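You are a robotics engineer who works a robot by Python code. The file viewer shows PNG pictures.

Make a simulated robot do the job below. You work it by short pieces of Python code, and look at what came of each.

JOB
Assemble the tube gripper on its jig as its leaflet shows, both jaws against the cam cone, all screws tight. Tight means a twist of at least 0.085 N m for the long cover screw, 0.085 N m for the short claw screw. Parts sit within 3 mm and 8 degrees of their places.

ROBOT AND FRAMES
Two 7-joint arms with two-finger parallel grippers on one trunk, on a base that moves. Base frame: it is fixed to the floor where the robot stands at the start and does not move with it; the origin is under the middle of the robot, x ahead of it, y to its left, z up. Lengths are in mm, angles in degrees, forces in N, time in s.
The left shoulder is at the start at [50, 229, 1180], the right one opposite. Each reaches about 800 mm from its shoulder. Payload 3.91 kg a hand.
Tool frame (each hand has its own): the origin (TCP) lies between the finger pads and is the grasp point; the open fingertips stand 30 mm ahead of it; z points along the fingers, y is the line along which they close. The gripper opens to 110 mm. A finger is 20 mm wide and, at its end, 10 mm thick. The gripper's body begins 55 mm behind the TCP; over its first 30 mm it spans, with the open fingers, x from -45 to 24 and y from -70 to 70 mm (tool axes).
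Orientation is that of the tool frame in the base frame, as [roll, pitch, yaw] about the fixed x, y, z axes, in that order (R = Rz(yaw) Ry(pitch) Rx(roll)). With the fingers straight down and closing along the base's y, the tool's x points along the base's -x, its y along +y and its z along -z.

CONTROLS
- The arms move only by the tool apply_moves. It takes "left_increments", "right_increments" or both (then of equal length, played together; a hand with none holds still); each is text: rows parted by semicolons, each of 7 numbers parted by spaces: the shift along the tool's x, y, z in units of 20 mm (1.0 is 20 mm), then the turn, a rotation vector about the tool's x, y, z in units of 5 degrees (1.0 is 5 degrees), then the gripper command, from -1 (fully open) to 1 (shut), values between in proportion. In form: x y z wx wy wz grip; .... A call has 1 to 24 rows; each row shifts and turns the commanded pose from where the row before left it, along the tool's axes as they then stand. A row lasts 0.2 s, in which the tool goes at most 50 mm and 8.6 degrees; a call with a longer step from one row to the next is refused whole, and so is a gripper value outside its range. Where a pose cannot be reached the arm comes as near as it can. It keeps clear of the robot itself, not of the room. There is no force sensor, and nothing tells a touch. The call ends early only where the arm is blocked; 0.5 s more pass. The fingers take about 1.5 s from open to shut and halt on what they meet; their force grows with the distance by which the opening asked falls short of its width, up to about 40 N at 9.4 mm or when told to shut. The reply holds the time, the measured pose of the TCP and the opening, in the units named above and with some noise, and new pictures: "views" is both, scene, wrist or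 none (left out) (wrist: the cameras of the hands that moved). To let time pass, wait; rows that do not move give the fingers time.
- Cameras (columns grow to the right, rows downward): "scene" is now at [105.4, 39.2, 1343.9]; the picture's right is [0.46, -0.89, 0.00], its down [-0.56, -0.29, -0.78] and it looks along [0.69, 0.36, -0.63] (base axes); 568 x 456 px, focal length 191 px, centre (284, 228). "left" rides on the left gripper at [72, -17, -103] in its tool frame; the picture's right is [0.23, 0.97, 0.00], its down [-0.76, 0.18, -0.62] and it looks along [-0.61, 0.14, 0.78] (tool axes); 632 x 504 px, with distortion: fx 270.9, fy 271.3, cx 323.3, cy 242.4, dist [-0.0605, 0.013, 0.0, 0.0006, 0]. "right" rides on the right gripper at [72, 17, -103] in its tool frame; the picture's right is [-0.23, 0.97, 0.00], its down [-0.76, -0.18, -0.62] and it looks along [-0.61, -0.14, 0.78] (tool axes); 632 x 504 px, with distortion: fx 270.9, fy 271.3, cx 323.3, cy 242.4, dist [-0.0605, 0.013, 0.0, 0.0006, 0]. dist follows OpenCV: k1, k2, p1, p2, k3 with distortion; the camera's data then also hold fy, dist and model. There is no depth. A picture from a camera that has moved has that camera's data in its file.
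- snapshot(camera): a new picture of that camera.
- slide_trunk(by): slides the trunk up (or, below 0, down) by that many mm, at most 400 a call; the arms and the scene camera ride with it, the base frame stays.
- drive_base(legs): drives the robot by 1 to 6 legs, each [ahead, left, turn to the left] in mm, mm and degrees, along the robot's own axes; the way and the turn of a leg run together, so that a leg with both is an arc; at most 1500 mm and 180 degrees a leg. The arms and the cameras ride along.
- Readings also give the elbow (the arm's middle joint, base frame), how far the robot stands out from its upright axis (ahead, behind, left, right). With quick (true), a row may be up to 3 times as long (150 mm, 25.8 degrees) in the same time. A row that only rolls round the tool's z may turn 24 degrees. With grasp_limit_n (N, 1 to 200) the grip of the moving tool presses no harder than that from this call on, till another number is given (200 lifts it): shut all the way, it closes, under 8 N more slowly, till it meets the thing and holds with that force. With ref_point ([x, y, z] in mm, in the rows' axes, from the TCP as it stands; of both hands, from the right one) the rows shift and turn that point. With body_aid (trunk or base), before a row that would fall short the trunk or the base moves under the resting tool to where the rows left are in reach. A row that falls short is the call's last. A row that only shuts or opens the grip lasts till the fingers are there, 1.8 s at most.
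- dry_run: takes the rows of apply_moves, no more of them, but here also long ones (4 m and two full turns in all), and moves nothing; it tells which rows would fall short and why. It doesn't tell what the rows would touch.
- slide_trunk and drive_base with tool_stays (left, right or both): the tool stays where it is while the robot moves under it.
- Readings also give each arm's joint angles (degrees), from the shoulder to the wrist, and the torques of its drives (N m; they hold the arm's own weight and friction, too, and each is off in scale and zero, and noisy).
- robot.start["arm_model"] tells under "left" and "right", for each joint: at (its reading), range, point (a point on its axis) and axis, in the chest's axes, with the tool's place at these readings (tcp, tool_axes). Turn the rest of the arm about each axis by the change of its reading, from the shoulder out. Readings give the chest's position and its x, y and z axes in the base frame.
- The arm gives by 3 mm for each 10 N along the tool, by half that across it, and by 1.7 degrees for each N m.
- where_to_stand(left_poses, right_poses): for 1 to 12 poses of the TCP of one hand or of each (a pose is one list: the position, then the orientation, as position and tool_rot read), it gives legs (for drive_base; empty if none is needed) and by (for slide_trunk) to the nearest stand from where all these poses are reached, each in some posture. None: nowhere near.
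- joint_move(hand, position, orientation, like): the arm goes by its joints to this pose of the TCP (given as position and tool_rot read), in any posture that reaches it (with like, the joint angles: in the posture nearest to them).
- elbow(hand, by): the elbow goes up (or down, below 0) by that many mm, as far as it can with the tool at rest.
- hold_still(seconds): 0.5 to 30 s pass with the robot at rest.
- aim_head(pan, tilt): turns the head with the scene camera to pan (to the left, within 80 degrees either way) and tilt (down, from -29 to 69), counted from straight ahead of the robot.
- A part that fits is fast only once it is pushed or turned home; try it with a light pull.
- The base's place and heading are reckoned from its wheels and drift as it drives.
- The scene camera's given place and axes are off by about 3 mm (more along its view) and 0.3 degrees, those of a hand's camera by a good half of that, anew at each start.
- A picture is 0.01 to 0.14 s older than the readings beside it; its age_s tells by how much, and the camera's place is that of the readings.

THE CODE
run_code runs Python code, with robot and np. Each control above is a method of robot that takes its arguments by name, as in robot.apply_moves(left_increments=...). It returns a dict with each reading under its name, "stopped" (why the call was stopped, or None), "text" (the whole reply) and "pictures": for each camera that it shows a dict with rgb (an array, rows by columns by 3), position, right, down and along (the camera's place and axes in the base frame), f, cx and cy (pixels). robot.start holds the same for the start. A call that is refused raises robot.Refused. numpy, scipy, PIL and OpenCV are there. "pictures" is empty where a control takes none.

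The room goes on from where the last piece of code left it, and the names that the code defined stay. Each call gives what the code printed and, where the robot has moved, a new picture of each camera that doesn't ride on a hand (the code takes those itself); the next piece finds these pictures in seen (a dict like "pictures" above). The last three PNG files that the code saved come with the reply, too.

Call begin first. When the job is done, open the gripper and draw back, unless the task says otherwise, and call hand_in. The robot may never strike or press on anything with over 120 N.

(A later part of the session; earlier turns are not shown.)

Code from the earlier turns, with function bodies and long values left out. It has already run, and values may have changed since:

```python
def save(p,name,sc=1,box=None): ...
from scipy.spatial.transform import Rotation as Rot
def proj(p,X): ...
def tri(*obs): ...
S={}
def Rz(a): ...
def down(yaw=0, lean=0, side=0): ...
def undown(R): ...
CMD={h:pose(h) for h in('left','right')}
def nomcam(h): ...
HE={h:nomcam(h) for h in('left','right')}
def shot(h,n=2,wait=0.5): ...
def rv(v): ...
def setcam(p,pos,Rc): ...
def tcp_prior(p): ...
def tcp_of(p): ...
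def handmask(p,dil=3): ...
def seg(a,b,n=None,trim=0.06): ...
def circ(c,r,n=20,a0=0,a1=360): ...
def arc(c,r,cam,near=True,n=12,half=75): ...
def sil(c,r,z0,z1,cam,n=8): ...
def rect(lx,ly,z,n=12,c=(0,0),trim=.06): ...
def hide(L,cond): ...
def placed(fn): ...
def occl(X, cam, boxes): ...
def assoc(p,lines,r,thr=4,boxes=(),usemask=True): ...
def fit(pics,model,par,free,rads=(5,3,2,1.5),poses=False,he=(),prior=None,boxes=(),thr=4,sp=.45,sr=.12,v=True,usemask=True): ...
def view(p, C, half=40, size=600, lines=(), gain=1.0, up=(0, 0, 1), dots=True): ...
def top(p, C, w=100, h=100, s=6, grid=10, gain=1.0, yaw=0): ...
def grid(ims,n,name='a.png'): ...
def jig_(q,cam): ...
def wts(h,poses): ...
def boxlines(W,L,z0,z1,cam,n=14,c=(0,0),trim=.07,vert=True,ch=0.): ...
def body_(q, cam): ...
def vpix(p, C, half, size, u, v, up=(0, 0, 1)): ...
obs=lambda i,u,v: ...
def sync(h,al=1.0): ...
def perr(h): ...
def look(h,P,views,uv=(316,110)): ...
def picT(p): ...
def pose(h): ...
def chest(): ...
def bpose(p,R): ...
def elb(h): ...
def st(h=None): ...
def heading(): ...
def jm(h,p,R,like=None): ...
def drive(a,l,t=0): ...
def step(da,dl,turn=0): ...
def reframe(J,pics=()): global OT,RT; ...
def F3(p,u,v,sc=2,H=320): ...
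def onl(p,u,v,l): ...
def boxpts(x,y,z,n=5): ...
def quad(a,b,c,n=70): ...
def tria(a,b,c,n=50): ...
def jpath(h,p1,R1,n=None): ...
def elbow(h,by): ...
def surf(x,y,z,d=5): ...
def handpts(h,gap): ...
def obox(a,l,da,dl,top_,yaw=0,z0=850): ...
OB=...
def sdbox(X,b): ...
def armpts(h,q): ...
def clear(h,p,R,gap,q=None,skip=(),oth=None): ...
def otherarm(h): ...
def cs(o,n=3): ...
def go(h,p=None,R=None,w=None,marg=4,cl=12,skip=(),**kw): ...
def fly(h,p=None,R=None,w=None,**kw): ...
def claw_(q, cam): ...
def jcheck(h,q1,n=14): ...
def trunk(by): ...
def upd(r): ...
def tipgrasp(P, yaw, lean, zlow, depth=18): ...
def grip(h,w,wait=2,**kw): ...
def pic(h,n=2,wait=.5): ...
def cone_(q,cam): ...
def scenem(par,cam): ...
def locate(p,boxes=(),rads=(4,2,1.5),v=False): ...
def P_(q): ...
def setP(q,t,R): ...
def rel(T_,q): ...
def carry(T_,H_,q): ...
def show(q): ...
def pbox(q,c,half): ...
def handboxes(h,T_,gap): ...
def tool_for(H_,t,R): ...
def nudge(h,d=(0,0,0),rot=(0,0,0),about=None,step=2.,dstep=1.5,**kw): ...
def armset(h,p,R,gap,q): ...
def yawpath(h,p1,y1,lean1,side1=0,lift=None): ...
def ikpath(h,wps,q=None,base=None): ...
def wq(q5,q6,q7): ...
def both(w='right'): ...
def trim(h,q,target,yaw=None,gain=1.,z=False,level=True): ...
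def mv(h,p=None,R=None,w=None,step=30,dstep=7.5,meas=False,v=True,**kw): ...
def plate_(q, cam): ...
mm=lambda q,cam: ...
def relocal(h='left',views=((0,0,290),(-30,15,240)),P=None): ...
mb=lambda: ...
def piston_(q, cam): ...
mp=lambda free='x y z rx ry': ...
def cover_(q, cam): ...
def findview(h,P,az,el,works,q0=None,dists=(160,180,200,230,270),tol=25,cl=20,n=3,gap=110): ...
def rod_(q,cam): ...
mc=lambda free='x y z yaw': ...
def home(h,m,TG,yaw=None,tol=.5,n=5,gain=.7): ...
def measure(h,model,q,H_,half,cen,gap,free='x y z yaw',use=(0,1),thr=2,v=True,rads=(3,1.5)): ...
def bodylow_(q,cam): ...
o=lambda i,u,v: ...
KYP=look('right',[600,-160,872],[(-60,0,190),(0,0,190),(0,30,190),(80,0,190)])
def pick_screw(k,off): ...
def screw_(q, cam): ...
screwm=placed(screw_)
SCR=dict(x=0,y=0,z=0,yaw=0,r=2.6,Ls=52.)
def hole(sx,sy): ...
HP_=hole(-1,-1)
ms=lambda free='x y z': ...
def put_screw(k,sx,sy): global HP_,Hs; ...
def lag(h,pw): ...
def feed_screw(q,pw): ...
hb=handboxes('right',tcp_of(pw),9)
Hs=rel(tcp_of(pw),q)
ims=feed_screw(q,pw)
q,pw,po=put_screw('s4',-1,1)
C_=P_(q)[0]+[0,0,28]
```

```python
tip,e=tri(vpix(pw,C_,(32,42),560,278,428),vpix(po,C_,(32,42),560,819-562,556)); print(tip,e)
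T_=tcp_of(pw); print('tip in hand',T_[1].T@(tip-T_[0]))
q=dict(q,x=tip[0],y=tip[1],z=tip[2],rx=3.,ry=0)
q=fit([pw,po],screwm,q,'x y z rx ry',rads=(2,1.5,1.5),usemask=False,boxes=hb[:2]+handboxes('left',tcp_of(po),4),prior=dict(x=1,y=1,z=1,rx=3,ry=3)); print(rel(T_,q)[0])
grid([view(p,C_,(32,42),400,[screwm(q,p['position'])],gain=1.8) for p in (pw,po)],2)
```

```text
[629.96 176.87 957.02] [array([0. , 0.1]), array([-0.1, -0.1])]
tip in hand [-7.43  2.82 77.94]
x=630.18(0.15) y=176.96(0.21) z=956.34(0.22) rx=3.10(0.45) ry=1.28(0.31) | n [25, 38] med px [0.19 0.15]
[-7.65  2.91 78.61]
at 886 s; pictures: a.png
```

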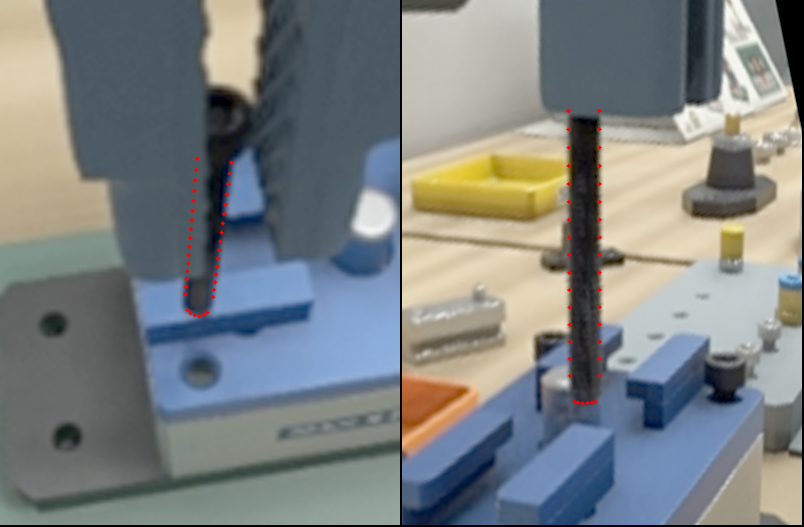

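```python
Hs=rel(T_,q); trim('right',q,HP_+[0,0,12],z=True)
ms=lambda free='x y z rx ry': measure('right',screwm,SCR,Hs,[3,3,32],[0,0,30],9,free=free,rads=(2,1.5))
q,pw,po=ms()
nudge('right',HP_+[0,0,4]-P_(q)[0],step=3)
q,pw,po=home('right',ms,HP_,tol=.55,n=6); l0=lag('right',pw); p1=po
nudge('right',[0,0,-(q['z']-HP_[2])-3.5],step=1.5); q,pw,po=ms('x y')
if lag('right',pw)-l0>1.8 or np.hypot(*(P_(q)[0]-HP_)[:2])>1.6: raise Exception('did not enter')
nudge('right',np.r_[(HP_-P_(q)[0])[:2]*.5,-12],step=2); q,pw,po=ms('')
if lag('right',pw)-l0>2.5: raise Exception('stuck at the body')
nudge('right',[0,0,885-q['z']],step=3); q,pw,po=ms('')
grip('right',20); go('right',CMD['right'][0]+[0,0,50],step=6,skip=('stack',),cl=5)
OB['rack']=obox(693,-152,85,190,895); del OB['screws']
grip('right',110,wait=0)
A1=look('right',[650,138,935],[(0,0,200),(60,10,200)])+[pic('left')]
for p in A1: locate(p)
grid([view(p,[650,138,932],(58,38),620,gain=1.6) for p in A1],2)
```

```text
x 626.29 y 177.49 z 941.52 yaw -0.01 rx 0.04 ry 0.26 | fit-carried [-0.2  0.2 -0.1] | tcp-cmd [ 0.2 -2.4  1.8]
x 629.04 y 175.77 z 933.74 yaw -0.02 rx -0.21 ry -0.19 | fit-carried [-0.2  0.2  0.2] | tcp-cmd [ 1.2 -3.1  1.5]
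x 627.91 y 175.96 z 933.45 yaw -0.02 rx -0.20 ry -0.04 | fit-carried [-0.1 -0.3 -0.1] | tcp-cmd [ 1.2 -3.3  1.6]
x 627.16 y 177.78 z 933.81 yaw -0.04 rx -0.29 ry 0.10 | fit-carried [-0.5  0.5  0.3] | tcp-cmd [ 1.1 -2.9  1.5]
x 627.80 y 176.06 z 933.45 yaw -0.11 rx -0.18 ry -0.06 | fit-carried [-0.1 -0.2 -0.1] | tcp-cmd [ 1.3 -3.3  1.6]
x 628.18 y 177.23 z 933.54 yaw 0.01 rx -0.16 ry -0.03 | fit-carried [-0.3  0.3  0.1] | tcp-cmd [ 2.  -3.3  1.4]
x 626.87 y 177.67 z 933.85 yaw -0.06 rx -0.30 ry 0.07 | fit-carried [-0.7  0.9  0.7] | tcp-cmd [ 1.6 -3.1  1.2]
x 626.68 y 176.37 z 925.26 yaw -0.02 rx -0.07 ry -0.24 | fit-carried [-0.2  0.   0. ] | tcp-cmd [ 0.9 -3.6  1.1]
x 627.75 y 177.91 z 913.74 yaw -0.09 rx -0.11 ry -0.18 | fit-carried [0. 0. 0.] | tcp-cmd [ 1.4 -2.2  1.6]
x 627.38 y 178.13 z 883.86 yaw -0.16 rx -0.24 ry -0.20 | fit-carried [0. 0. 0.] | tcp-cmd [ 1.  -1.8  0.4]
at 914 s; pictures: scene, a.png
```

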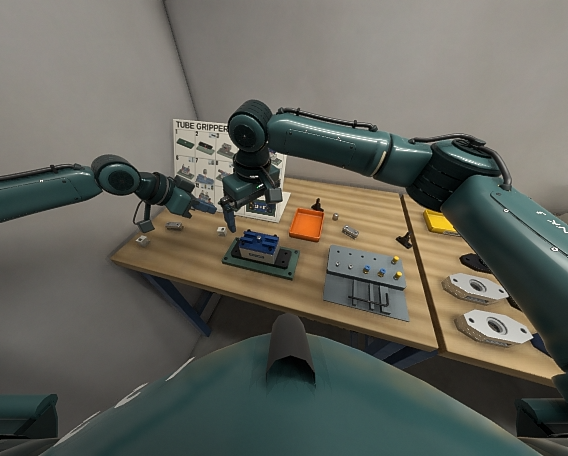

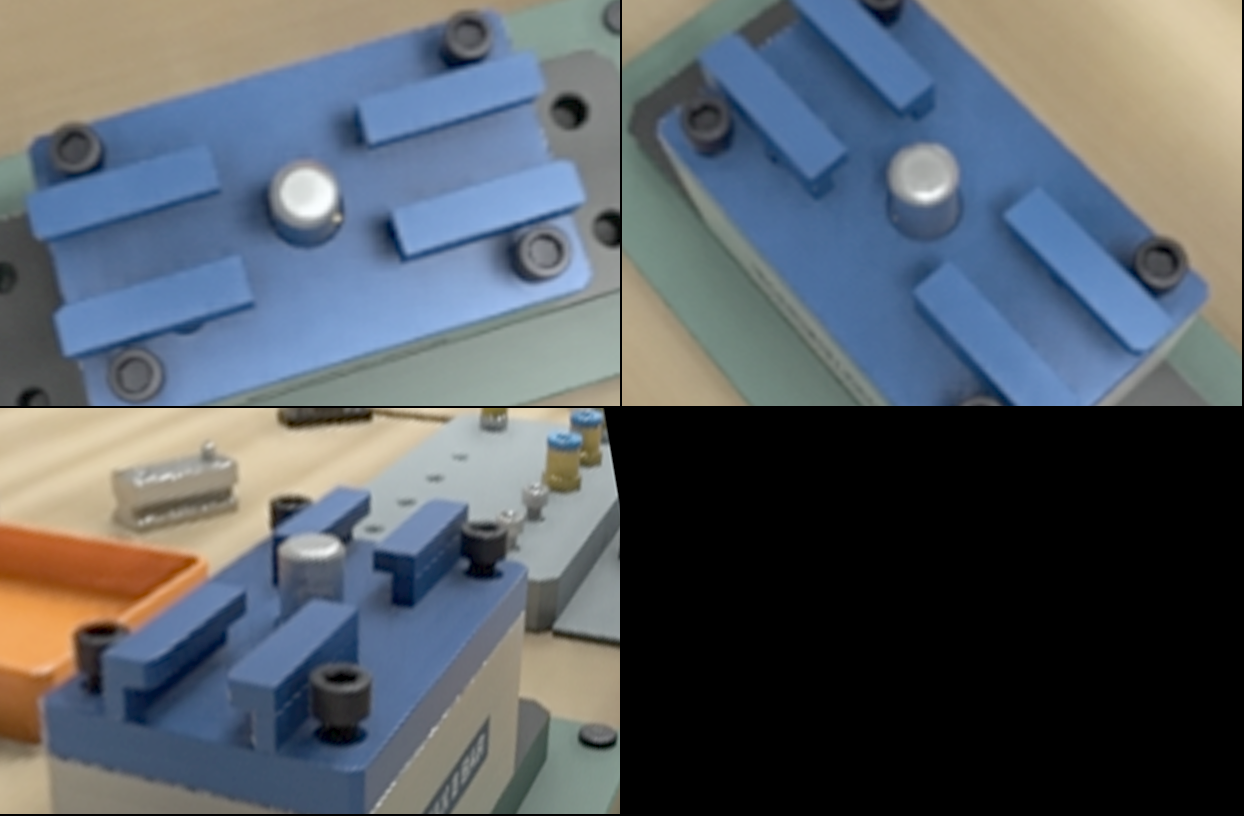

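```python
fly('right',[670,-90,1030],down(45,0))
fly('left',[680,330,1020],down(-20,15),w=110)
JP=look('left',[705,455,865],[(0,0,200),(45,30,200),(90,25,200),(100,0,200)])
grid([view(p,[705,455,862],(45,32),620,gain=1.2) for p in JP],2); st('left')
```

```text
left [688.15 480.03 955.9 ] [99.82 -0.   -0.4 ] gap 109.7 q [92.7, 44.2, -101.0, 57.4, 96.5, -83.1, 96.9] elb [ 392.  445. 1180.]
at 931 s; pictures: scene, a.png
```

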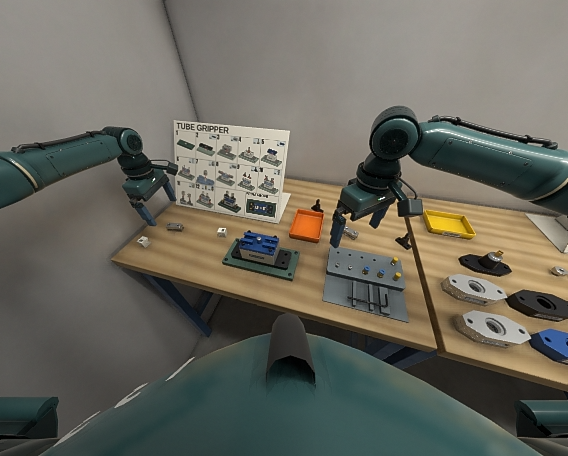

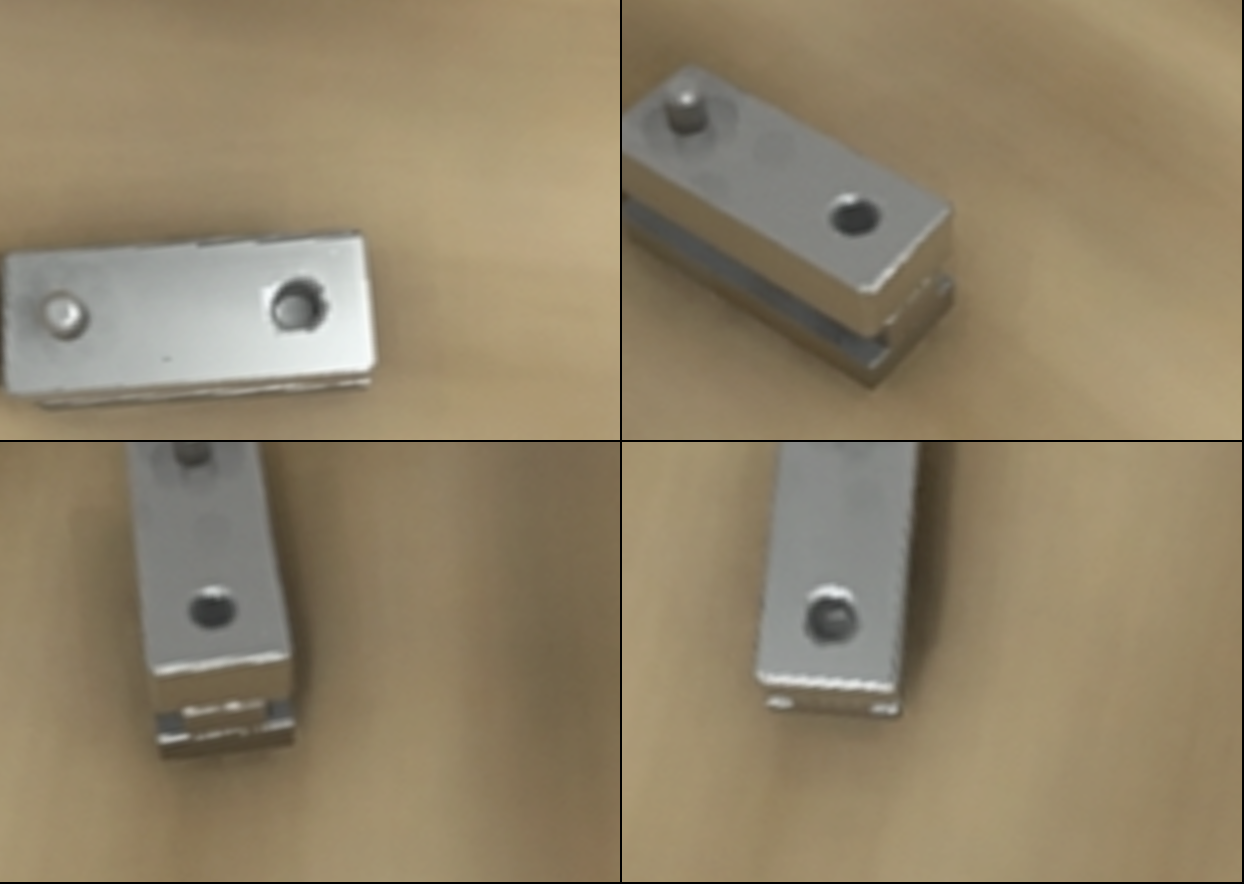

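```python
def jaw_(q,cam):  # origin: centre of its underside; +y: the dowel's end
    W,L_,H=q['W'],q['L'],q['H']; vis=[cam[1]<-L_/2-3,cam[0]>W/2+3,cam[1]>L_/2+3,cam[0]<-W/2-3]
    L=rect(W,L_,H,10,trim=.12)+[circ((0,-q['hy'],H),q['rh'],10)]
    L+=[hide(l,not v) for l,v in zip(rect(W,L_,0,10,trim=.12),vis)]
    if q.get('neck',1): L+=[hide(l,not v) for l,v in zip(rect(W,L_,q['h2'],10,trim=.12),vis)]
    L+=[arc(np.array([0,q['dy'],H+q['dh']]),q['dr']-.3,cam,False,5,70),arc(np.array([0,q['dy'],H]),q['dr'],cam,True,5,70)]
    return L
jawm=placed(jaw_)
o=lambda i,u,v: vpix(JP[i],[705,455,862],(45,32),620,u-622*(i%2),v-442*(i//2))
a,e=tri(o(0,297,304),o(1,855,214),o(2,212,607),o(3,832,617)); print(a,e)
b,e=tri(o(0,63,313),o(1,686,97)); print(b,e)
JAW=dict(x=(a+b)[0]/2,y=(a+b)[1]/2,z=850.,yaw=np.degrees(np.arctan2(*(b-a)[1::-1]))-90,W=19.6,L=47.6,H=a[2]-850,hy=15.,rh=3.4,h2=13.,dy=16.,dh=b[2]-a[2],dr=2.8)
JAW1=fit(JP,jawm,JAW,'x y yaw W L H hy rh h2 dy dh dr',rads=(3,2,1.5),poses=True,prior=dict(h2=2,dh=1,dr=.5))
grid([view(p,[JAW1['x'],JAW1['y'],862],(35,28),410,[jawm(JAW1,p['position'])],gain=1.2) for p in JP[:3]],3)
```

```text
[690.99 455.17 873.69] [array([-0. ,  0.6]), array([ 0.1, -0.1]), array([0.7, 0.1]), array([-0.2, -0.1])]
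[685.61 485.26 878.11] [array([-0.4,  0.4]), array([0.5, 0. ])]
x=688.43(0.25) y=470.47(0.28) yaw=10.44(0.20) W=19.46(0.12) L=49.74(0.15) H=21.61(0.18) hy=15.16(0.14) rh=3.21(0.09) h2=12.23(0.24) dy=15.95(0.21) dh=3.79(0.44) dr=2.67(0.15) | n [80, 97, 80, 100] med px [0.34 0.15 0.22 0.24]
at 931 s; pictures: a.png
```

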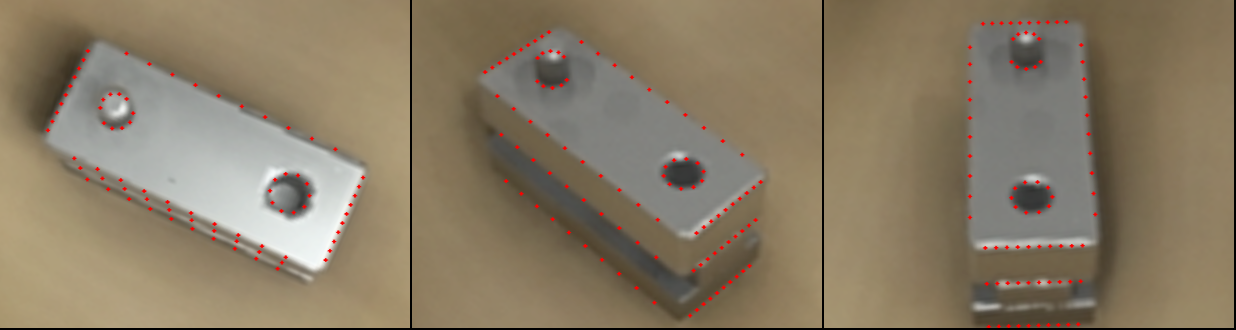

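```python
def exact(h,p,R,tol=1.0,n=3,**kw):
    p=np.array(p,float); go(h,p,R,**kw)
    for i in range(n):
        upd(robot.hold_still(seconds=.5)); s=shot(h,1,0); t,Rm=tcp_prior(s); e=t-p; a=Rot.from_matrix(Rm@R.T).as_rotvec(degrees=True)
        if np.abs(e).max()<tol and np.abs(a).max()<.35: break
        CMD[h]=(p+e*.85,rv(a*.85)@R); mv(h,p,R,v=False)
    return e
def pick(h,P,yaw,ztip,wopen,name,force=25,up=40,lift=60):
    R=down(yaw); pg=np.array([P[0]-.4,P[1],ztip+30.])
    fly(h,pg+[0,0,up],R,w=wopen,step=20,skip=(name,)); exact(h,pg+[0,0,12],R,step=6,cl=5,skip=(name,'table')); go(h,pg,step=3,cl=3,skip=(name,'table'))
    g=grip(h,0,grasp_limit_n=force); pb=pic(h); print('gap',g,'tcp',tcp_of(pb)[0])
    go(h,pg+[0,0,lift],step=8,cl=3,skip=(name,'table')); return pb
def put(h,P,yaw,ztcp,wopen,up=60):
    R=down(yaw); pp=np.array([P[0],P[1],ztcp])
    fly(h,pp+[0,0,up],R,step=20); exact(h,pp+[0,0,9],R,step=6,cl=5,skip=('table',)); go(h,pp+[0,0,-1.5],step=2,cl=3,skip=('table',))
    grip(h,wopen); go(h,pp+[0,0,up],step=6,cl=3,skip=('table',))
OB['jaw1']=obox(JAW1['x'],JAW1['y'],20,50,877,JAW1['yaw'])
pb=pick('left',(JAW1['x'],JAW1['y']),90+JAW1['yaw'],858,40,'jaw1'); del OB['jaw1']; zt=tcp_of(pb)[0][2]
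fly('left',[700,350,1010],down(10)); fly('left',[735,230,1010],down(-60))
put('left',(740,118),-90,zt,38)
p=pic('left'); locate(p); JAW1=fit([p],jawm,dict(JAW1,x=740.,y=118.,yaw=180.),'x y yaw',rads=(5,3,1.5)); OB['jaw1']=obox(JAW1['x'],JAW1['y'],20,50,877,JAW1['yaw'])
save(view(p,[740,118,862],(50,35),500,[jawm(JAW1,p['position'])]),'a.png')
```

```text
gap 19.5 tcp [688.86 470.48 887.48]
x=740.42(0.09) y=116.85(0.08) yaw=179.64(0.36) | n [97] med px [0.24]
at 958 s; pictures: scene, a.png
```

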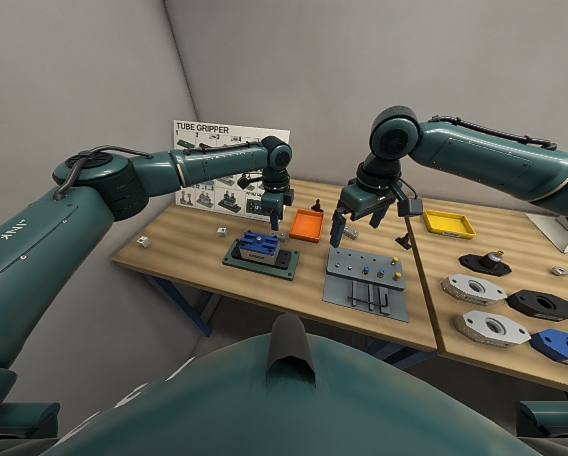

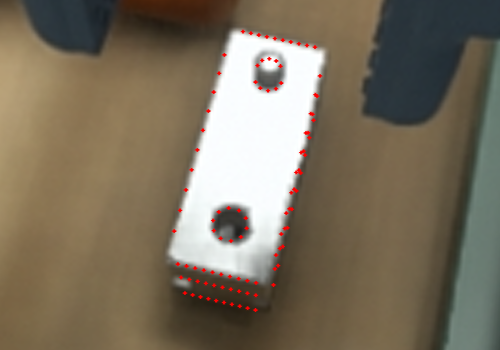

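```python
def cyl(a,b,r,cam,n=14):
    a=np.array(a,float);b=np.array(b,float); u=(b-a)/np.linalg.norm(b-a); w=np.cross(u,cam-a); w/=np.linalg.norm(w)
    return [seg(a+s*r*w,b+s*r*w,n,0) for s in(-1,1)]
def cap(c,u,r,cam,n=5):
    u=np.array(u,float); w=np.cross(u,cam-c); w/=np.linalg.norm(w); v_=np.cross(w,u); v_*=np.sign(v_@(cam-c))*(-1 if u@(cam-c)>0 else 1)
    a=np.radians(np.linspace(-45,45,n))[:,None]; return c+r*(np.cos(a)*v_+np.sin(a)*w)
def key_(q,cam):  # origin: the long arm's tip; +z toward the bend; +x along the short arm
    Lk,Ls,r=q['Lk'],q['Ls'],q['r']
    return cyl((0,0,1.5),(0,0,Lk-10),r,cam,26)+cyl((10,0,Lk),(Ls-1.5,0,Lk),r,cam,8)+[cap(np.zeros(3),(0,0,-1),r*.9,cam),cap(np.array([Ls,0,Lk]),(1,0,0),r*.9,cam)]
keym=placed(key_)
def setP(q,t,R):
    q=dict(q); zc=R[:,2]; ax=np.cross([0,0,1],zc); s=np.linalg.norm(ax); ang=np.degrees(np.arctan2(s,zc[2])); tilt=ax/s*ang if s>1e-9 else np.zeros(3)
    Y=rv(tilt).T@R; yaw=np.degrees(np.arctan2(Y[1,0],Y[0,0])); r=Rz(-yaw)@tilt
    q.update(x=t[0],y=t[1],z=t[2],yaw=yaw,rx=r[0],ry=r[1]); return q
fly('left',[640,260,1030],down(-40,0))
KYP+=look('right',[600,-160,872],[(90,25,200),(40,10,200)])
o=lambda i,u,v: vpix(KYP[i],[600,-160,872],(68,42),620,u-622*(i%2),v)
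a,e=tri(o(0,107,329),o(1,764,33)); print(a,e); b,e=tri(o(0,453,63),o(1,1096,308)); print(b,e)
print('ribs',[tri(o(0,*u),o(1,*v_))[0] for u,v_ in [((185,371),(743,115)),((218,357),(758,140)),((359,312),(824,265)),((389,302),(840,287)),((468,274),(882,360)),((544,245),(905,382))][:5]])
Rk=np.array([[1,0,0],[0,0,1],[0,-1,0.]]).T   # x ahead, y up, z to the right
KEY=setP(dict(Lk=a[1]-b[1],Ls=b[0]-a[0],r=2.5),a,Rk)
KEY0=fit(KYP,keym,KEY,'x y z yaw rx ry Lk Ls r',rads=(4,2,1.5),poses=True); print(P_(KEY0))
grid([view(p,[600,-160,868],(62,36),620,[keym(KEY0,p['position'])],gain=1.4) for p in KYP[2:]],2)
```

```text
Traceback (most recent call last):
  File "code128", line 16, in <module>
    fly('left',[640,260,1030],down(-40,0))
    ~~~^^^^^^^^^^^^^^^^^^^^^^^^^^^^^^^^^^^
  File "code51", line 59, in fly
    go(h,p,R,w,**kw); e,a=perr(h)
    ~~^^^^^^^^^^^^^^
  File "code51", line 54, in go
    if c: raise Exception('too close at %.2f of the way: %s'%(s,cs(c)))
          ^^^^^^^^^^^^^^^^^^^^^^^^^^^^^^^^^^^^^^^^^^^^^^^^^^^^^^^^^^^^^
Exception: too close at 0.20 of the way: fing-stack 11
at 958 s; pictures: scene
```

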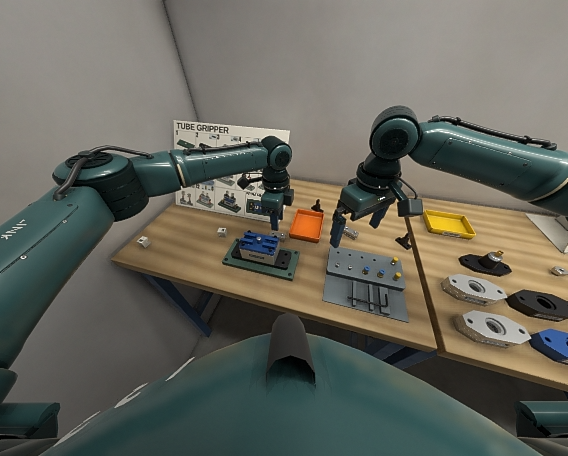

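```python
fly('left',CMD['left'][0]+[0,0,70]); fly('left',[640,260,1030],down(-40,0))
KYP+=look('right',[600,-160,872],[(90,25,200),(40,10,200)])
o=lambda i,u,v: vpix(KYP[i],[600,-160,872],(68,42),620,u-622*(i%2),v)
a,e=tri(o(0,107,329),o(1,764,33)); print(a,e); b,e=tri(o(0,453,63),o(1,1096,308)); print(b,e)
Rk=np.array([[1,0,0],[0,0,1],[0,-1,0.]]).T   # x ahead, y up, z to the right
KEY=setP(dict(Lk=a[1]-b[1],Ls=b[0]-a[0],r=2.5),a,Rk)
KEY0=fit(KYP,keym,KEY,'x y z yaw rx ry Lk Ls r',rads=(4,2,1.5),poses=True); print(P_(KEY0))
grid([view(p,[600,-160,868],(62,36),620,[keym(KEY0,p['position'])],gain=1.4) for p in KYP[2:]]+[top(KYP[1],[600,-160,KEY0['z']-2.5],124,80,5,gain=1.3)],2)
```

```text
[ 584.79 -110.42  875.19] [array([0., 0.]), array([ 0., -0.])]
[ 617.23 -199.49  874.59] [array([0.1, 0.2]), array([ 0.2, -0.2])]
x=585.05(0.29) y=-109.29(0.58) z=871.72(1.17) yaw=-0.30(1.32) rx=88.94(0.61) ry=0.15(2.01) Lk=90.28(0.51) Ls=32.20(0.22) r=2.57(0.03) | n [78, 78, 68, 78] med px [0.05 0.05 0.11 0.07]
(array([ 585.05, -109.29,  871.72]), array([[ 1.  ,  0.  , -0.  ],
       [-0.  ,  0.02, -1.  ],
       [-0.  ,  1.  ,  0.02]]))
at 968 s; pictures: scene, a.png
```

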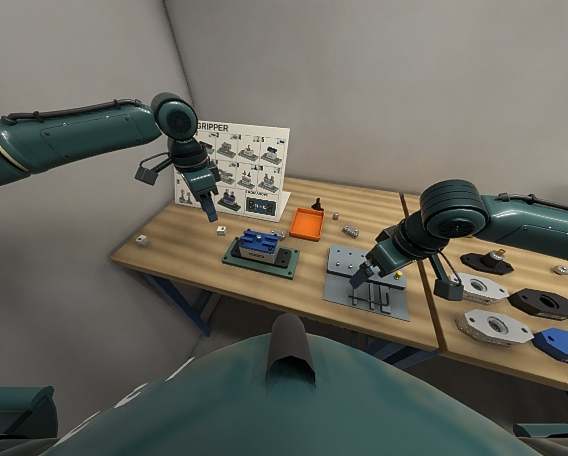

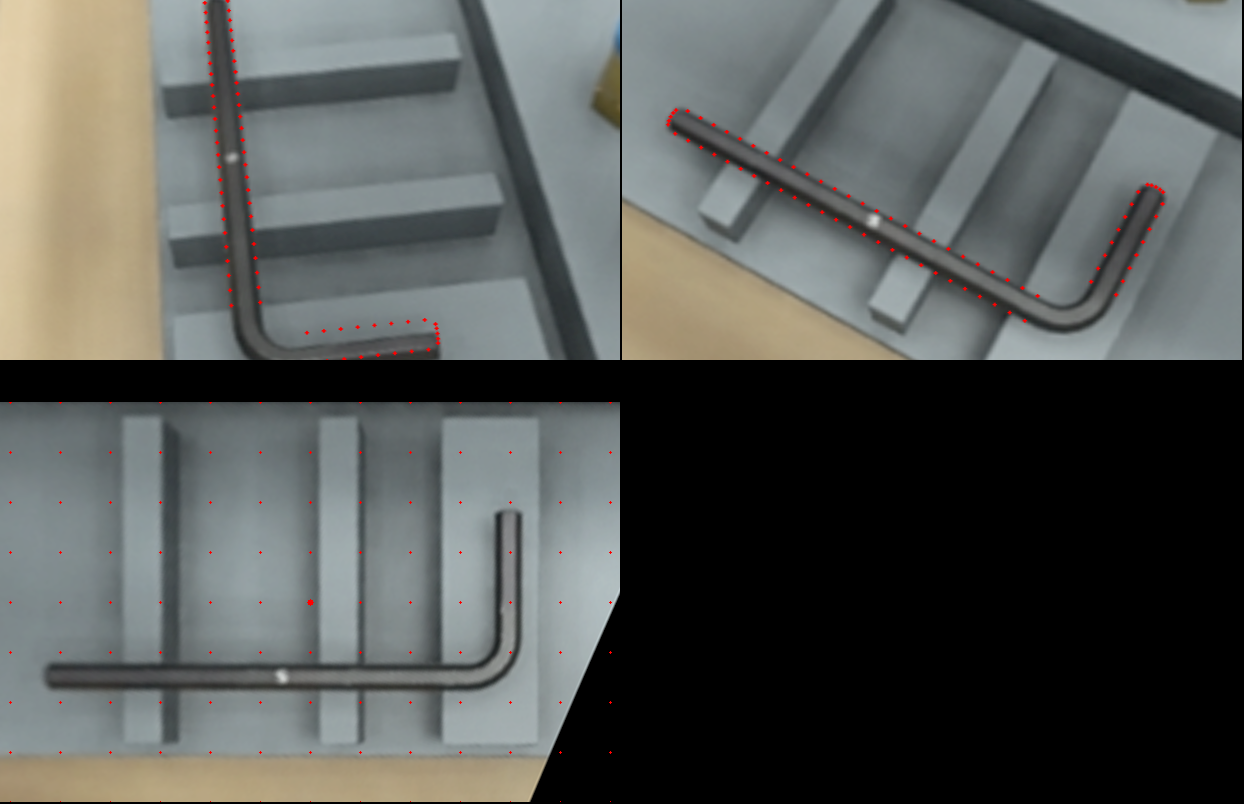

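```python
o2=lambda i,u,v: vpix(KYP[2+i],[600,-160,868],(62,36),620,u-622*i,v)
print('mark',tri(o(0,313,259),o(1,860,205),o2(0,231,157),o2(1,873,219)))
print('rib1 front',tri(o2(0,164,88),o2(1,733,226),o(1,761,137)))
print('rib1 foot',tri(o2(0,167,117),o2(1,738,241),o(1,765,152)))
print('rib2',tri(o2(0,171,239),o2(1,902,318),o(1,841,285)))
KEY0=fit(KYP,keym,dict(KEY0,rx=90.,ry=0.,yaw=0.,z=869.5,Lk=91.),'x y z yaw Lk Ls r',rads=(3,2,1.5),poses=True)
grid([view(p,[600,-165,868],(62,40),500,[keym(KEY0,p['position'])],gain=1.4) for p in KYP[2:]],2)
```

```text
mark (array([ 585.16, -155.61,  873.  ]), [array([ 0.4, -0.5]), array([-0.7, -0.3]), array([-0.3,  0.9]), array([-0.2, -1. ])])
rib1 front (array([ 572.56, -129.24,  865.45]), [array([-0.7,  0.5]), array([ 1.1, -0.1]), array([-0.1, -1.3])])
rib1 foot (array([ 571.9 , -129.25,  855.96]), [array([-0.4,  0.7]), array([ 0.6, -1. ]), array([-0.6, -0.4])])
rib2 (array([ 572.51, -168.13,  864.87]), [array([-1.2,  1.1]), array([ 1. , -0.8]), array([-0.1, -1.4])])
x=585.20(0.27) y=-108.87(0.53) z=870.27(0.87) yaw=-0.09(0.09) Lk=91.10(0.44) Ls=32.72(0.19) r=2.60(0.03) | n [78, 78, 77, 77] med px [0.07 0.05 0.12 0.07]
at 968 s; pictures: a.png
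```

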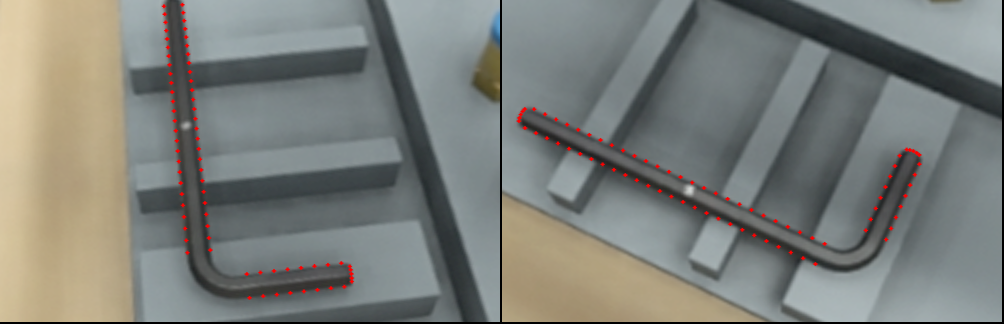

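```python
OB['keyst']=obox(604,-155,70,190,872)
R=down(90); pg=np.array([585.2-.4,-146.,892.])
fly('right',pg+[0,0,45],R,w=18,step=20,skip=('keyst',)); exact('right',pg+[0,0,14],R,step=6,cl=5,skip=('keyst',)); go('right',pg,step=3,cl=3,skip=('keyst',)); pa=pic('right')
print(grip('right',0,grasp_limit_n=200)); pb=pic('right'); KEYT=tcp_of(pb); print(KEYT[0])
go('right',pg+[0,0,20],step=4,cl=3,skip=('keyst',)); go('right',pg+[0,0,70],step=10,cl=3,skip=('keyst',)); pc=pic('right'); st('right')
Hk=rel(KEYT,KEY0)
grid([view(p,p['tcp'][0]+[10,-20,-23],(45,55),410,[keym(carry(tcp_of(p),Hk,KEY0),p['position'])],gain=1.4,up=(0,1,0)) for p in (pa,pb,pc)],3)
```

```text
4.5
[ 583.81 -146.75  892.5 ]
right [ 585.24 -146.55  963.8 ] [90.02 -0.    0.2 ] gap 4.5 q [81.3, 57.2, -82.0, 135.4, 87.4, -93.8, 3.3] elb [ 584. -445. 1134.]
at 980 s; pictures: scene, a.png
```

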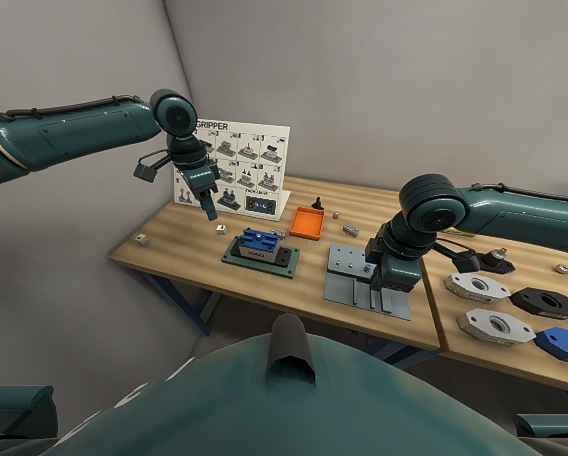

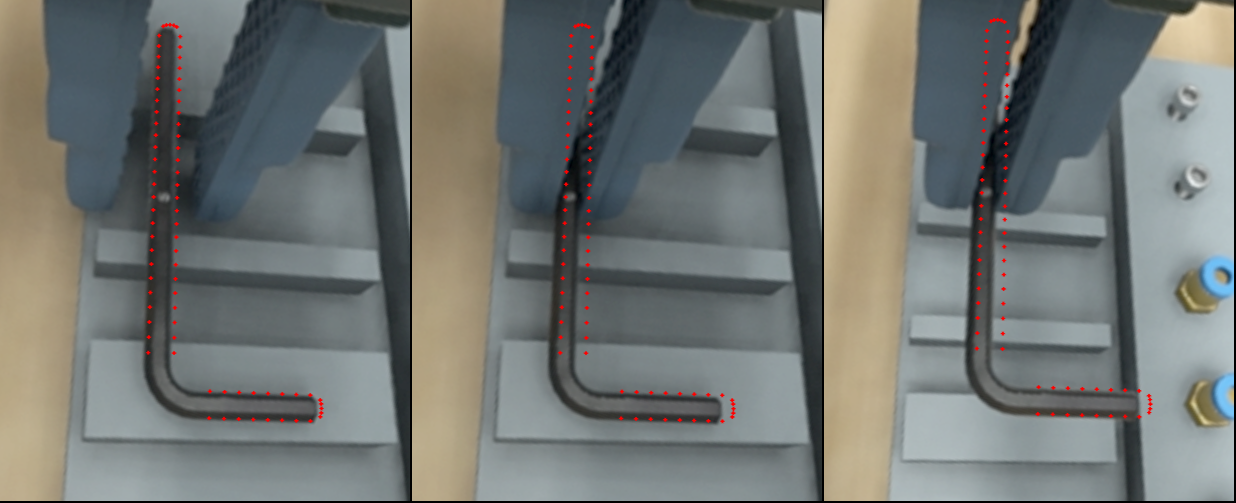

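```python
q=fit([pc],keym,carry(tcp_of(pc),Hk,KEY0),'x y',rads=(4,2,1.5)); Hk=rel(tcp_of(pc),q); print(Hk[0])
HkL=(np.array([0,0,94.]),np.diag([1.,-1,-1]))   # the key in the left hand
def leftfor(pR,RR,Hk_):
    tk=pR+RR@Hk_[0]; Rk_=RR@Hk_[1]; return tool_for(HkL,tk,Rk_)
res=[]
for yaw in(-40,-60,-80,-100):
    for lean in(-35,-50,-65):
        for P in([640,20,1040],[700,20,1040],[620,70,1030],[680,70,1060]):
            P=np.array(P,float); RR=down(yaw,lean); qR,mR=ikpath('right',[(np.array([680,-120,1010.]),down(0)),(P,RR)])
            pL,RL=leftfor(P,RR,Hk); qL,mL=ikpath('left',[(pL-60*RL[:,2],RL),(pL,RL)])
            c=clear('left',pL,RL,24,qL,(),armset('right',P,RR,5,qR)); c=[x for x in c if x[1:]!=('fing','other arm')]
            res.append((min(mR,mL,abs(qR[5])-15,abs(qL[5])-15),yaw,lean,P,qR.round(),qL.round(),cs(c,1)))
for r_ in sorted(res,key=lambda r:-r[0])[:6]: print('%.0f'%r_[0],*r_[1:])
```

```text
x=586.39(0.11) y=-108.40(0.07) | n [26] med px [0.17]
[-37.53  -0.84  22.19]
15 -40 -50 [ 700.   20. 1040.] [ 79.  30. -71.  76. 126. -90. 103.] [102.  32. -93. 116.  79. -54. 125.] body-other arm 61
15 -40 -50 [ 680.   70. 1060.] [ 80.  24. -70.  75. 125. -88. 109.] [104.  43. -91. 121.  86. -55. 118.] body-other arm 61
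15 -40 -65 [ 640.   20. 1040.] [ 71.  36. -69.  89. 137. -81. 104.] [111.  28. -93. 117.  95. -67. 126.] body-other arm 61
15 -40 -65 [ 700.   20. 1040.] [ 74.  30. -69.  71. 138. -90.  97.] [108.  23. -93. 104.  96. -67. 117.] body-other arm 61
15 -40 -65 [ 620.   70. 1030.] [ 69.  29. -69.  88. 133. -77. 107.] [109.  39. -93. 124.  94. -68. 122.] body-other arm 61
15 -40 -65 [ 680.   70. 1060.] [ 75.  24. -68.  72. 136. -86. 103.] [110.  33. -92. 109.  99. -70. 113.] body-other arm 61
at 980 s; pictures: none, as the robot has not moved
```

```python
fly('left',[590,290,1080],down(0,0),w=24)
PH=np.array([670,0,1030.]); RH=down(-45,-58)
fly('right',[620,-146,1010]); fly('right',[680,-100,1020],down(0)); fly('right',PH,RH,step=20,dstep=5); st('right')
pL,RL=leftfor(PH,RH,Hk); print(pL,undown(RL))
fly('left',pL-110*RL[:,2],RL,step=20,dstep=5); fly('left',pL-55*RL[:,2],RL,step=10); st('left')
pr_,pl_=both('right')
q=carry(tcp_of(pr_),Hk,KEY0); q=fit([pr_,pl_],keym,q,'x y z yaw rx ry',rads=(4,2,1.5),boxes=handboxes('right',tcp_of(pr_),5)[:2]); print(rel(tcp_of(pr_),q)[0],rel(tcp_of(pl_),q))
Ck=P_(q)[0]+P_(q)[1]@[8,0,70]
grid([view(p,Ck,(60,50),620,[keym(q,p['position'])],gain=1.5) for p in (pr_,pl_)],2)
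```

```text
right [ 670.5     1.59 1028.2 ] [-45.48 -58.1   -0.2 ] gap 4.5 q [71.4, 39.4, -69.8, 88.0, 131.1, -80.7, 104.9] elb [ 621. -363. 1096.]
[ 634.97   34.02 1066.09] [ 45.06  -0.13 -32.06]
left [ 614.43   56.82 1112.6 ] [ 45.12  -0.1  -31.9 ] gap 24.5 q [109.4, 33.0, -89.8, 118.3, 94.9, -63.1, 118.6] elb [ 422.  405. 1257.]
x=669.64(0.48) y=1.90(0.57) z=984.80(0.38) yaw=-134.59(0.81) rx=30.97(0.63) ry=-0.84(0.57) | n [39, 41] med px [0.08 0.28]
[-37.71   0.05  25.03] (array([ -2.33,   1.78, 149.04]), array([[ 1.  , -0.01, -0.01],
       [-0.01, -1.  , -0.01],
       [-0.01,  0.01, -1.  ]]))
at 995 s; pictures: scene, a.png
```

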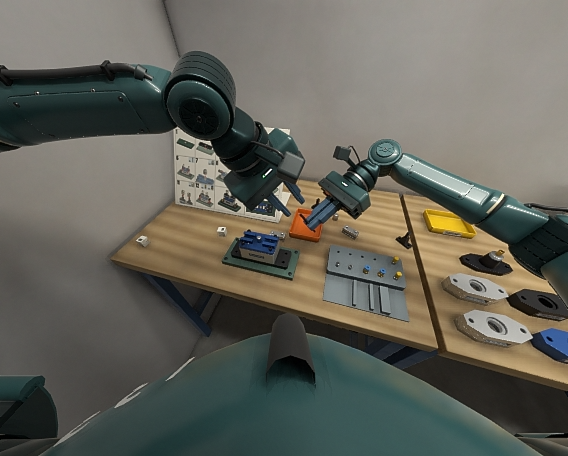

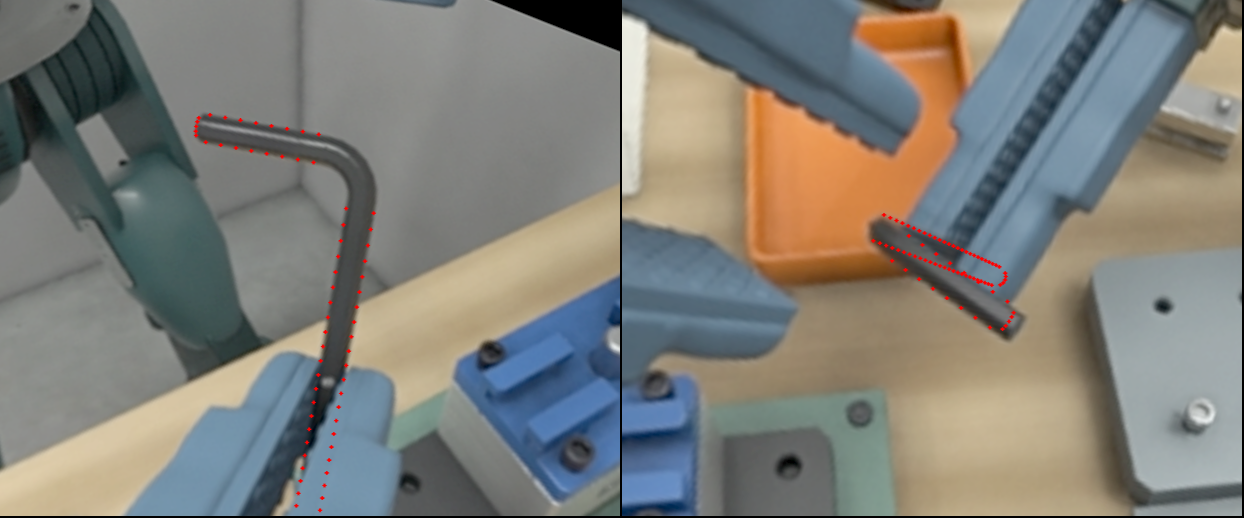

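```python
Hk=rel(tcp_of(pr_),q)
def left_to_key(q,pl_,back=0):
    pL,RL=tool_for(HkL,*P_(q)); pL=pL-back*RL[:,2]; t,R=tcp_of(pl_); c,Rc=CMD['left']
    mv('left',c+(pL-t),RL@R.T@Rc,step=5,v=False)
left_to_key(q,pl_)
def keymeas():
    pr_,pl_=both('right'); q=carry(tcp_of(pr_),Hk,KEY0); hb=handboxes('right',tcp_of(pr_),5)[:2]+handboxes('left',tcp_of(pl_),S['left_finger_gap'])[:2]
    q=fit([pr_,pl_],keym,q,'x y z yaw rx ry',rads=(4,2,1.5),boxes=hb,prior=dict(x=1,y=1,z=1,yaw=.5,rx=.5,ry=.5),v=False); a=rel(tcp_of(pl_),q); print('in left',a[0],Rot.from_matrix(a[1]@HkL[1].T).as_rotvec(degrees=True),'bend',a[0]+a[1]@[0,0,80]); return q,pr_,pl_
q,pr_,pl_=keymeas()
grid([view(p,Ck,(45,38),620,[keym(q,p['position'])],gain=1.5) for p in (pr_,pl_)],2)
```

```text
in left [-0.12  2.4  95.97] [-0.43 -0.12 -0.  ] bend [ 0.05  1.8  15.97]
at 999 s; pictures: scene, a.png
```

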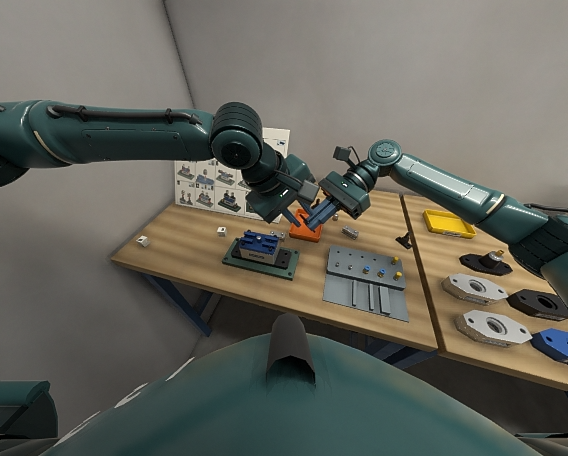

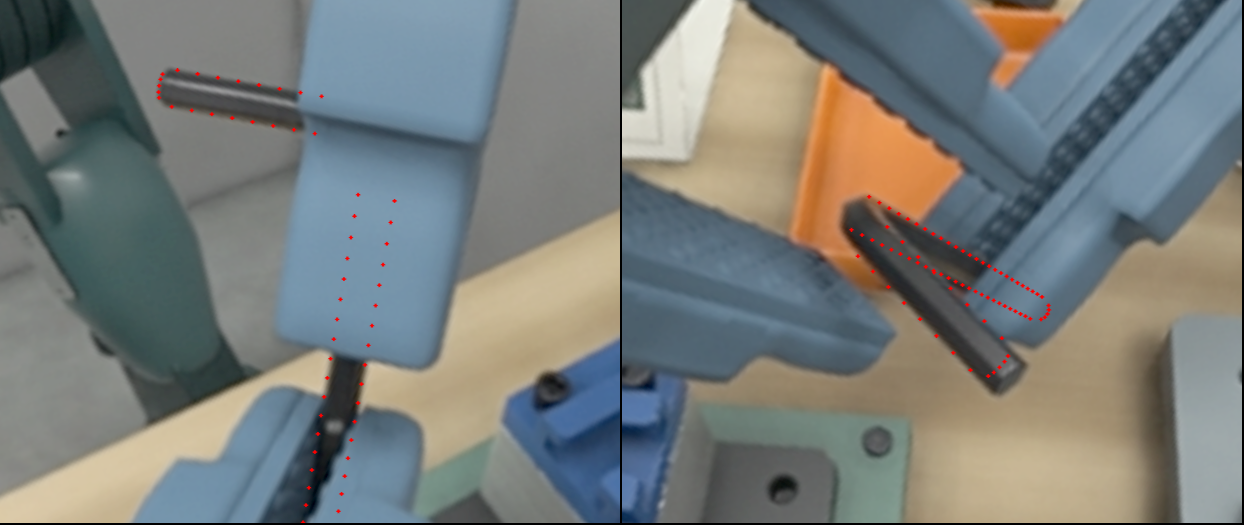

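```python
RL=CMD['left'][1]; nudge('left',RL@[0,.7,2])
print(grip('left',0,wait=4,grasp_limit_n=200)); pr0,pl0=both('right')
if S['left_finger_gap']>3:
    grip('right',22); RR=CMD['right'][1]; go('right',CMD['right'][0]-40*RR[:,2],step=5,cl=-5)
HANDOVER=dict(right=(PH.copy(),RH.copy()),left=(CMD['left'][0].copy(),CMD['left'][1].copy()))
pr_,pl_=both('right')
q=carry(tcp_of(pl_),HkL,KEY0); hb=handboxes('left',tcp_of(pl_),5)[:2]
q=fit([pr_,pl_],keym,q,'x y z yaw rx ry',rads=(4,2,1.5),boxes=hb,poses=True); a=rel(tcp_of(pl_),q); print('in left',a[0],Rot.from_matrix(a[1]@HkL[1].T).as_rotvec(degrees=True),'bend',a[0]+a[1]@[0,0,80])
grid([view(p,P_(q)[0]+P_(q)[1]@[5,0,48],(60,58),560,[keym(q,p['position'])],gain=1.5) for p in (pr_,pl_)],2); st()
```

```text
4.3
x=668.36(0.42) y=0.82(0.41) z=983.90(0.47) yaw=-133.34(1.40) rx=31.30(0.51) ry=-1.46(0.76) | n [60, 41] med px [0.12 0.35]
in left [ 1.59  0.4  93.97] [ 0.3   0.07 -1.33] bend [ 1.49  0.82 13.97]
left [ 636.12   37.26 1063.9 ] [ 45.12  -0.6  -31.1 ] gap 4.3 q [104.6, 27.8, -94.5, 114.3, 88.5, -59.0, 119.8] elb [ 449.  382. 1237.]
right [ 692.81  -23.68 1048.6 ] [-45.18 -58.1   -0.  ] gap 22.9 q [73.5, 40.6, -68.0, 83.8, 133.1, -86.4, 103.5] elb [ 623. -372. 1105.]
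at 1005 s; pictures: scene, a.png
```

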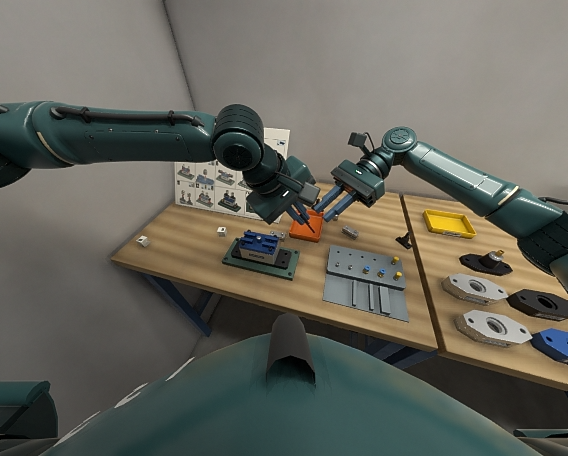

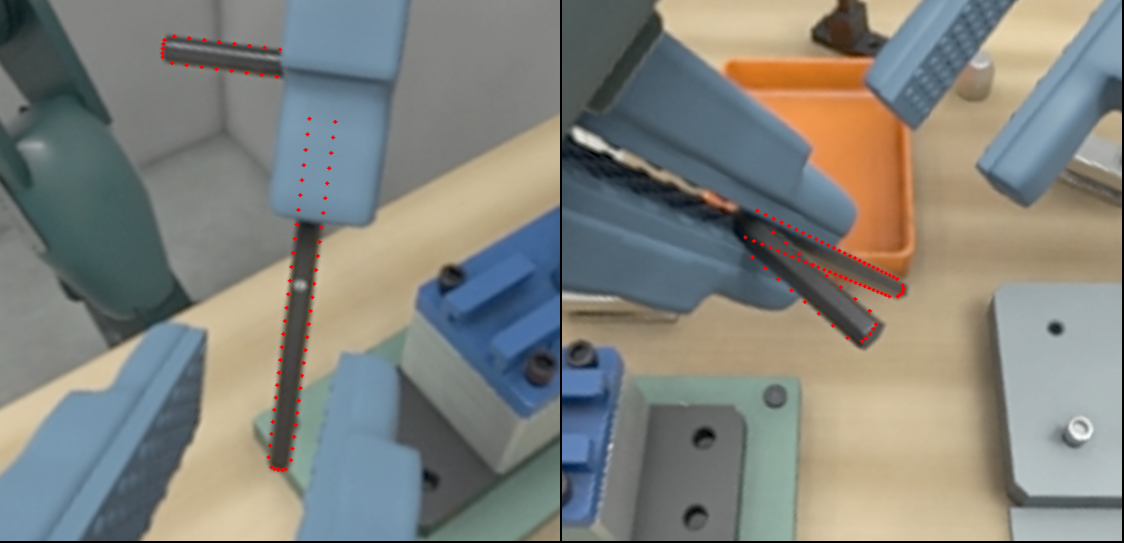

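```python
HK=a
fly('right',[720,-110,1030],down(-10,-10),step=20,dstep=5,w=4)
fly('left',[640,150,1080],down(60,0),step=20,dstep=5); st()
W_=[(hole(sx,sy)+[0,0,dz+94],down(y),5) for sx in(-1,1) for sy in(-1,1) for y in(90,0,-90,180) for dz in(3,)]
UVS=[(130,110),(500,130),(180,90),(450,90),(100,90),(530,100)]
V=findview('right',[649,139,940],35,15,W_,gap=4,n=5,cl=15)
```

```text
left [ 640.8   150.28 1080.4 ] [59.92 -0.1   0.1 ] gap 4.3 q [110.5, 26.9, -99.1, 96.8, 108.2, -88.5, 112.6] elb [ 444.  377. 1272.]
right [ 719.92 -109.53 1028.9 ] [-9.78 -9.9   0.1 ] gap 4.9 q [86.2, 43.5, -77.2, 96.4, 98.3, -102.2, 79.8] elb [ 622. -384. 1163.]
score 193 [ 518.  153. 1035.] [61. 72.] (100, 90) 230 az 22.5 el 15 [  80.   12. -102.  134.    1.  -78.   89.] body-other arm 16
score 202 [ 523.  151. 1027.] [59. 68.] (130, 110) 230 az 22.5 el 15 [  81.   11. -102.  133.    6.  -80.   90.] body-other arm 17
score 206 [ 524.  181. 1035.] [48. 72.] (100, 90) 230 az 10 el 15 [  89.   -2. -106.  125.    9.  -92.  104.] body-other arm 20
score 208 [ 536.  137. 1032.] [50. 70.] (180, 90) 230 az 22.5 el 15 [  85.    8. -105.  134.    5.  -90.   98.] body-other arm 18
score 214 [ 529.  178. 1027.] [46. 68.] (130, 110) 230 az 10 el 15 [  89.   -2. -105.  124.   14.  -92.  104.] body-other arm 19
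at 1010 s; pictures: scene
```

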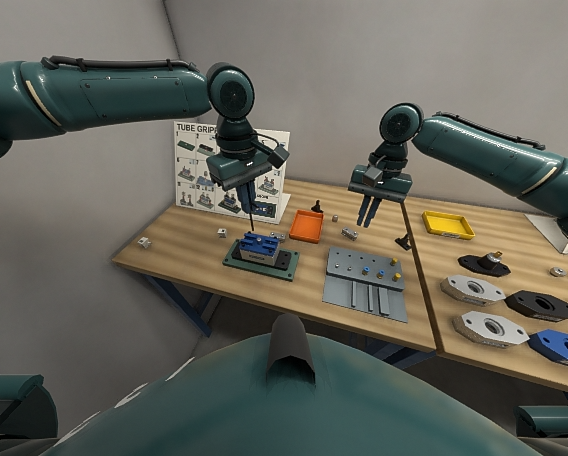

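```python
UVS=[(316,70),(316,140),(130,110),(500,130),(180,90),(450,90)]
V=findview('right',[649,139,940],45,18,W_,gap=110,n=4,cl=22)
UVS=[(130,110),(500,130),(100,90),(530,100)]
V=findview('right',[649,139,940],55,18,W_,gap=4,n=4,cl=22)
```

```text
score 247 [ 541.   23. 1043.] [107.  64.] (130, 110) 270 az 70 el 18 [ 60.  54. -69. 133.  99. -38. -26.] fing-other arm 25
Counter({'other': 415, 'q4': 20, 'body-other arm': 7, 'q6': 7})
score 225 [ 531.   26. 1051.] [106.  68.] (100, 90) 270 az 67.5 el 18 [ 60.  55. -69. 135. 100. -34. -27.] body-other arm 35
score 235 [ 536.   28. 1043.] [104.  64.] (130, 110) 270 az 67.5 el 18 [ 62.  54. -71. 135.  92. -36. -19.] body-other arm 32
score 242 [ 702.  -31. 1011.] [48. 50.] (530, 100) 270 az 80 el 18 [ 74.  55. -81. 131.  43. -57.  53.] body-other arm 36
score 254 [ 695.  -25. 1004.] [52. 47.] (500, 130) 270 az 80 el 18 [ 74.  54. -81. 129.  48. -57.  46.] body-other arm 34
at 1010 s; pictures: none, as the robot has not moved
```

```python
oth=[]
for p,R,g in W_: oth+=armset('left',p,R,g,ikpath('left',[(p,R)])[0])
for t_,y_,l_ in [([562,95,970],28,52),([570,90,960],35,48),([585,80,955],45,48),([600,70,955],58,48),([570,100,950],30,42),([620,60,950],70,48)]:
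    t_=np.array(t_,float);R_=down(y_,l_); q_,m_=ikpath('right',[(np.array([640,-20,1010.]),down(45,30)),(t_,R_)])
    pp=setcam(dict(pr_),t_+R_@HE['right'][0],R_@HE['right'][1])
    print(t_,y_,l_,'marg %.0f'%m_,q_.round(),cs(clear('right',t_,R_,110,q_,(),oth),2),'dist %.0f'%np.linalg.norm(pp['position']-[649,139,940]),proj(pp,[hole(-1,-1)+[0,0,11],hole(1,1)+[0,0,11]]).round().tolist())
```

```text
[562.  95. 970.] 28 52 marg 10 [  74.    8.  -98.  128.   20. -105.  100.] fing-stack 33, body-other arm 38 dist 229 [[294.0, 195.0], [360.0, 197.0]]
[570.  90. 960.] 35 48 marg 10 [ 73.  14. -97. 129.  22. -96.  92.] fing-stack 29, body-other arm 34 dist 224 [[297.0, 213.0], [356.0, 218.0]]
[585.  80. 955.] 45 48 marg 10 [ 71.  23. -95. 131.  22. -83.  80.] fing-stack 29, body-other arm 32 dist 217 [[308.0, 216.0], [351.0, 224.0]]
[600.  70. 955.] 58 48 marg 11 [ 70.  33. -91. 131.  27. -66.  64.] fing-stack 25, body-other arm 29 dist 215 [[319.0, 213.0], [339.0, 226.0]]
[570. 100. 950.] 30 42 marg 12 [ 74.  10. -95. 123.  30. -98.  95.] fing-stack 24, body-other arm 29 dist 217 [[294.0, 236.0], [363.0, 241.0]]
[620.  60. 950.] 70 48 marg 12 [ 69.  40. -89. 127.  39. -50.  43.] fing-stack 22, body-other arm 32 dist 213 [[342.0, 216.0], [335.0, 232.0]]
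at 1010 s; pictures: none, as the robot has not moved
```

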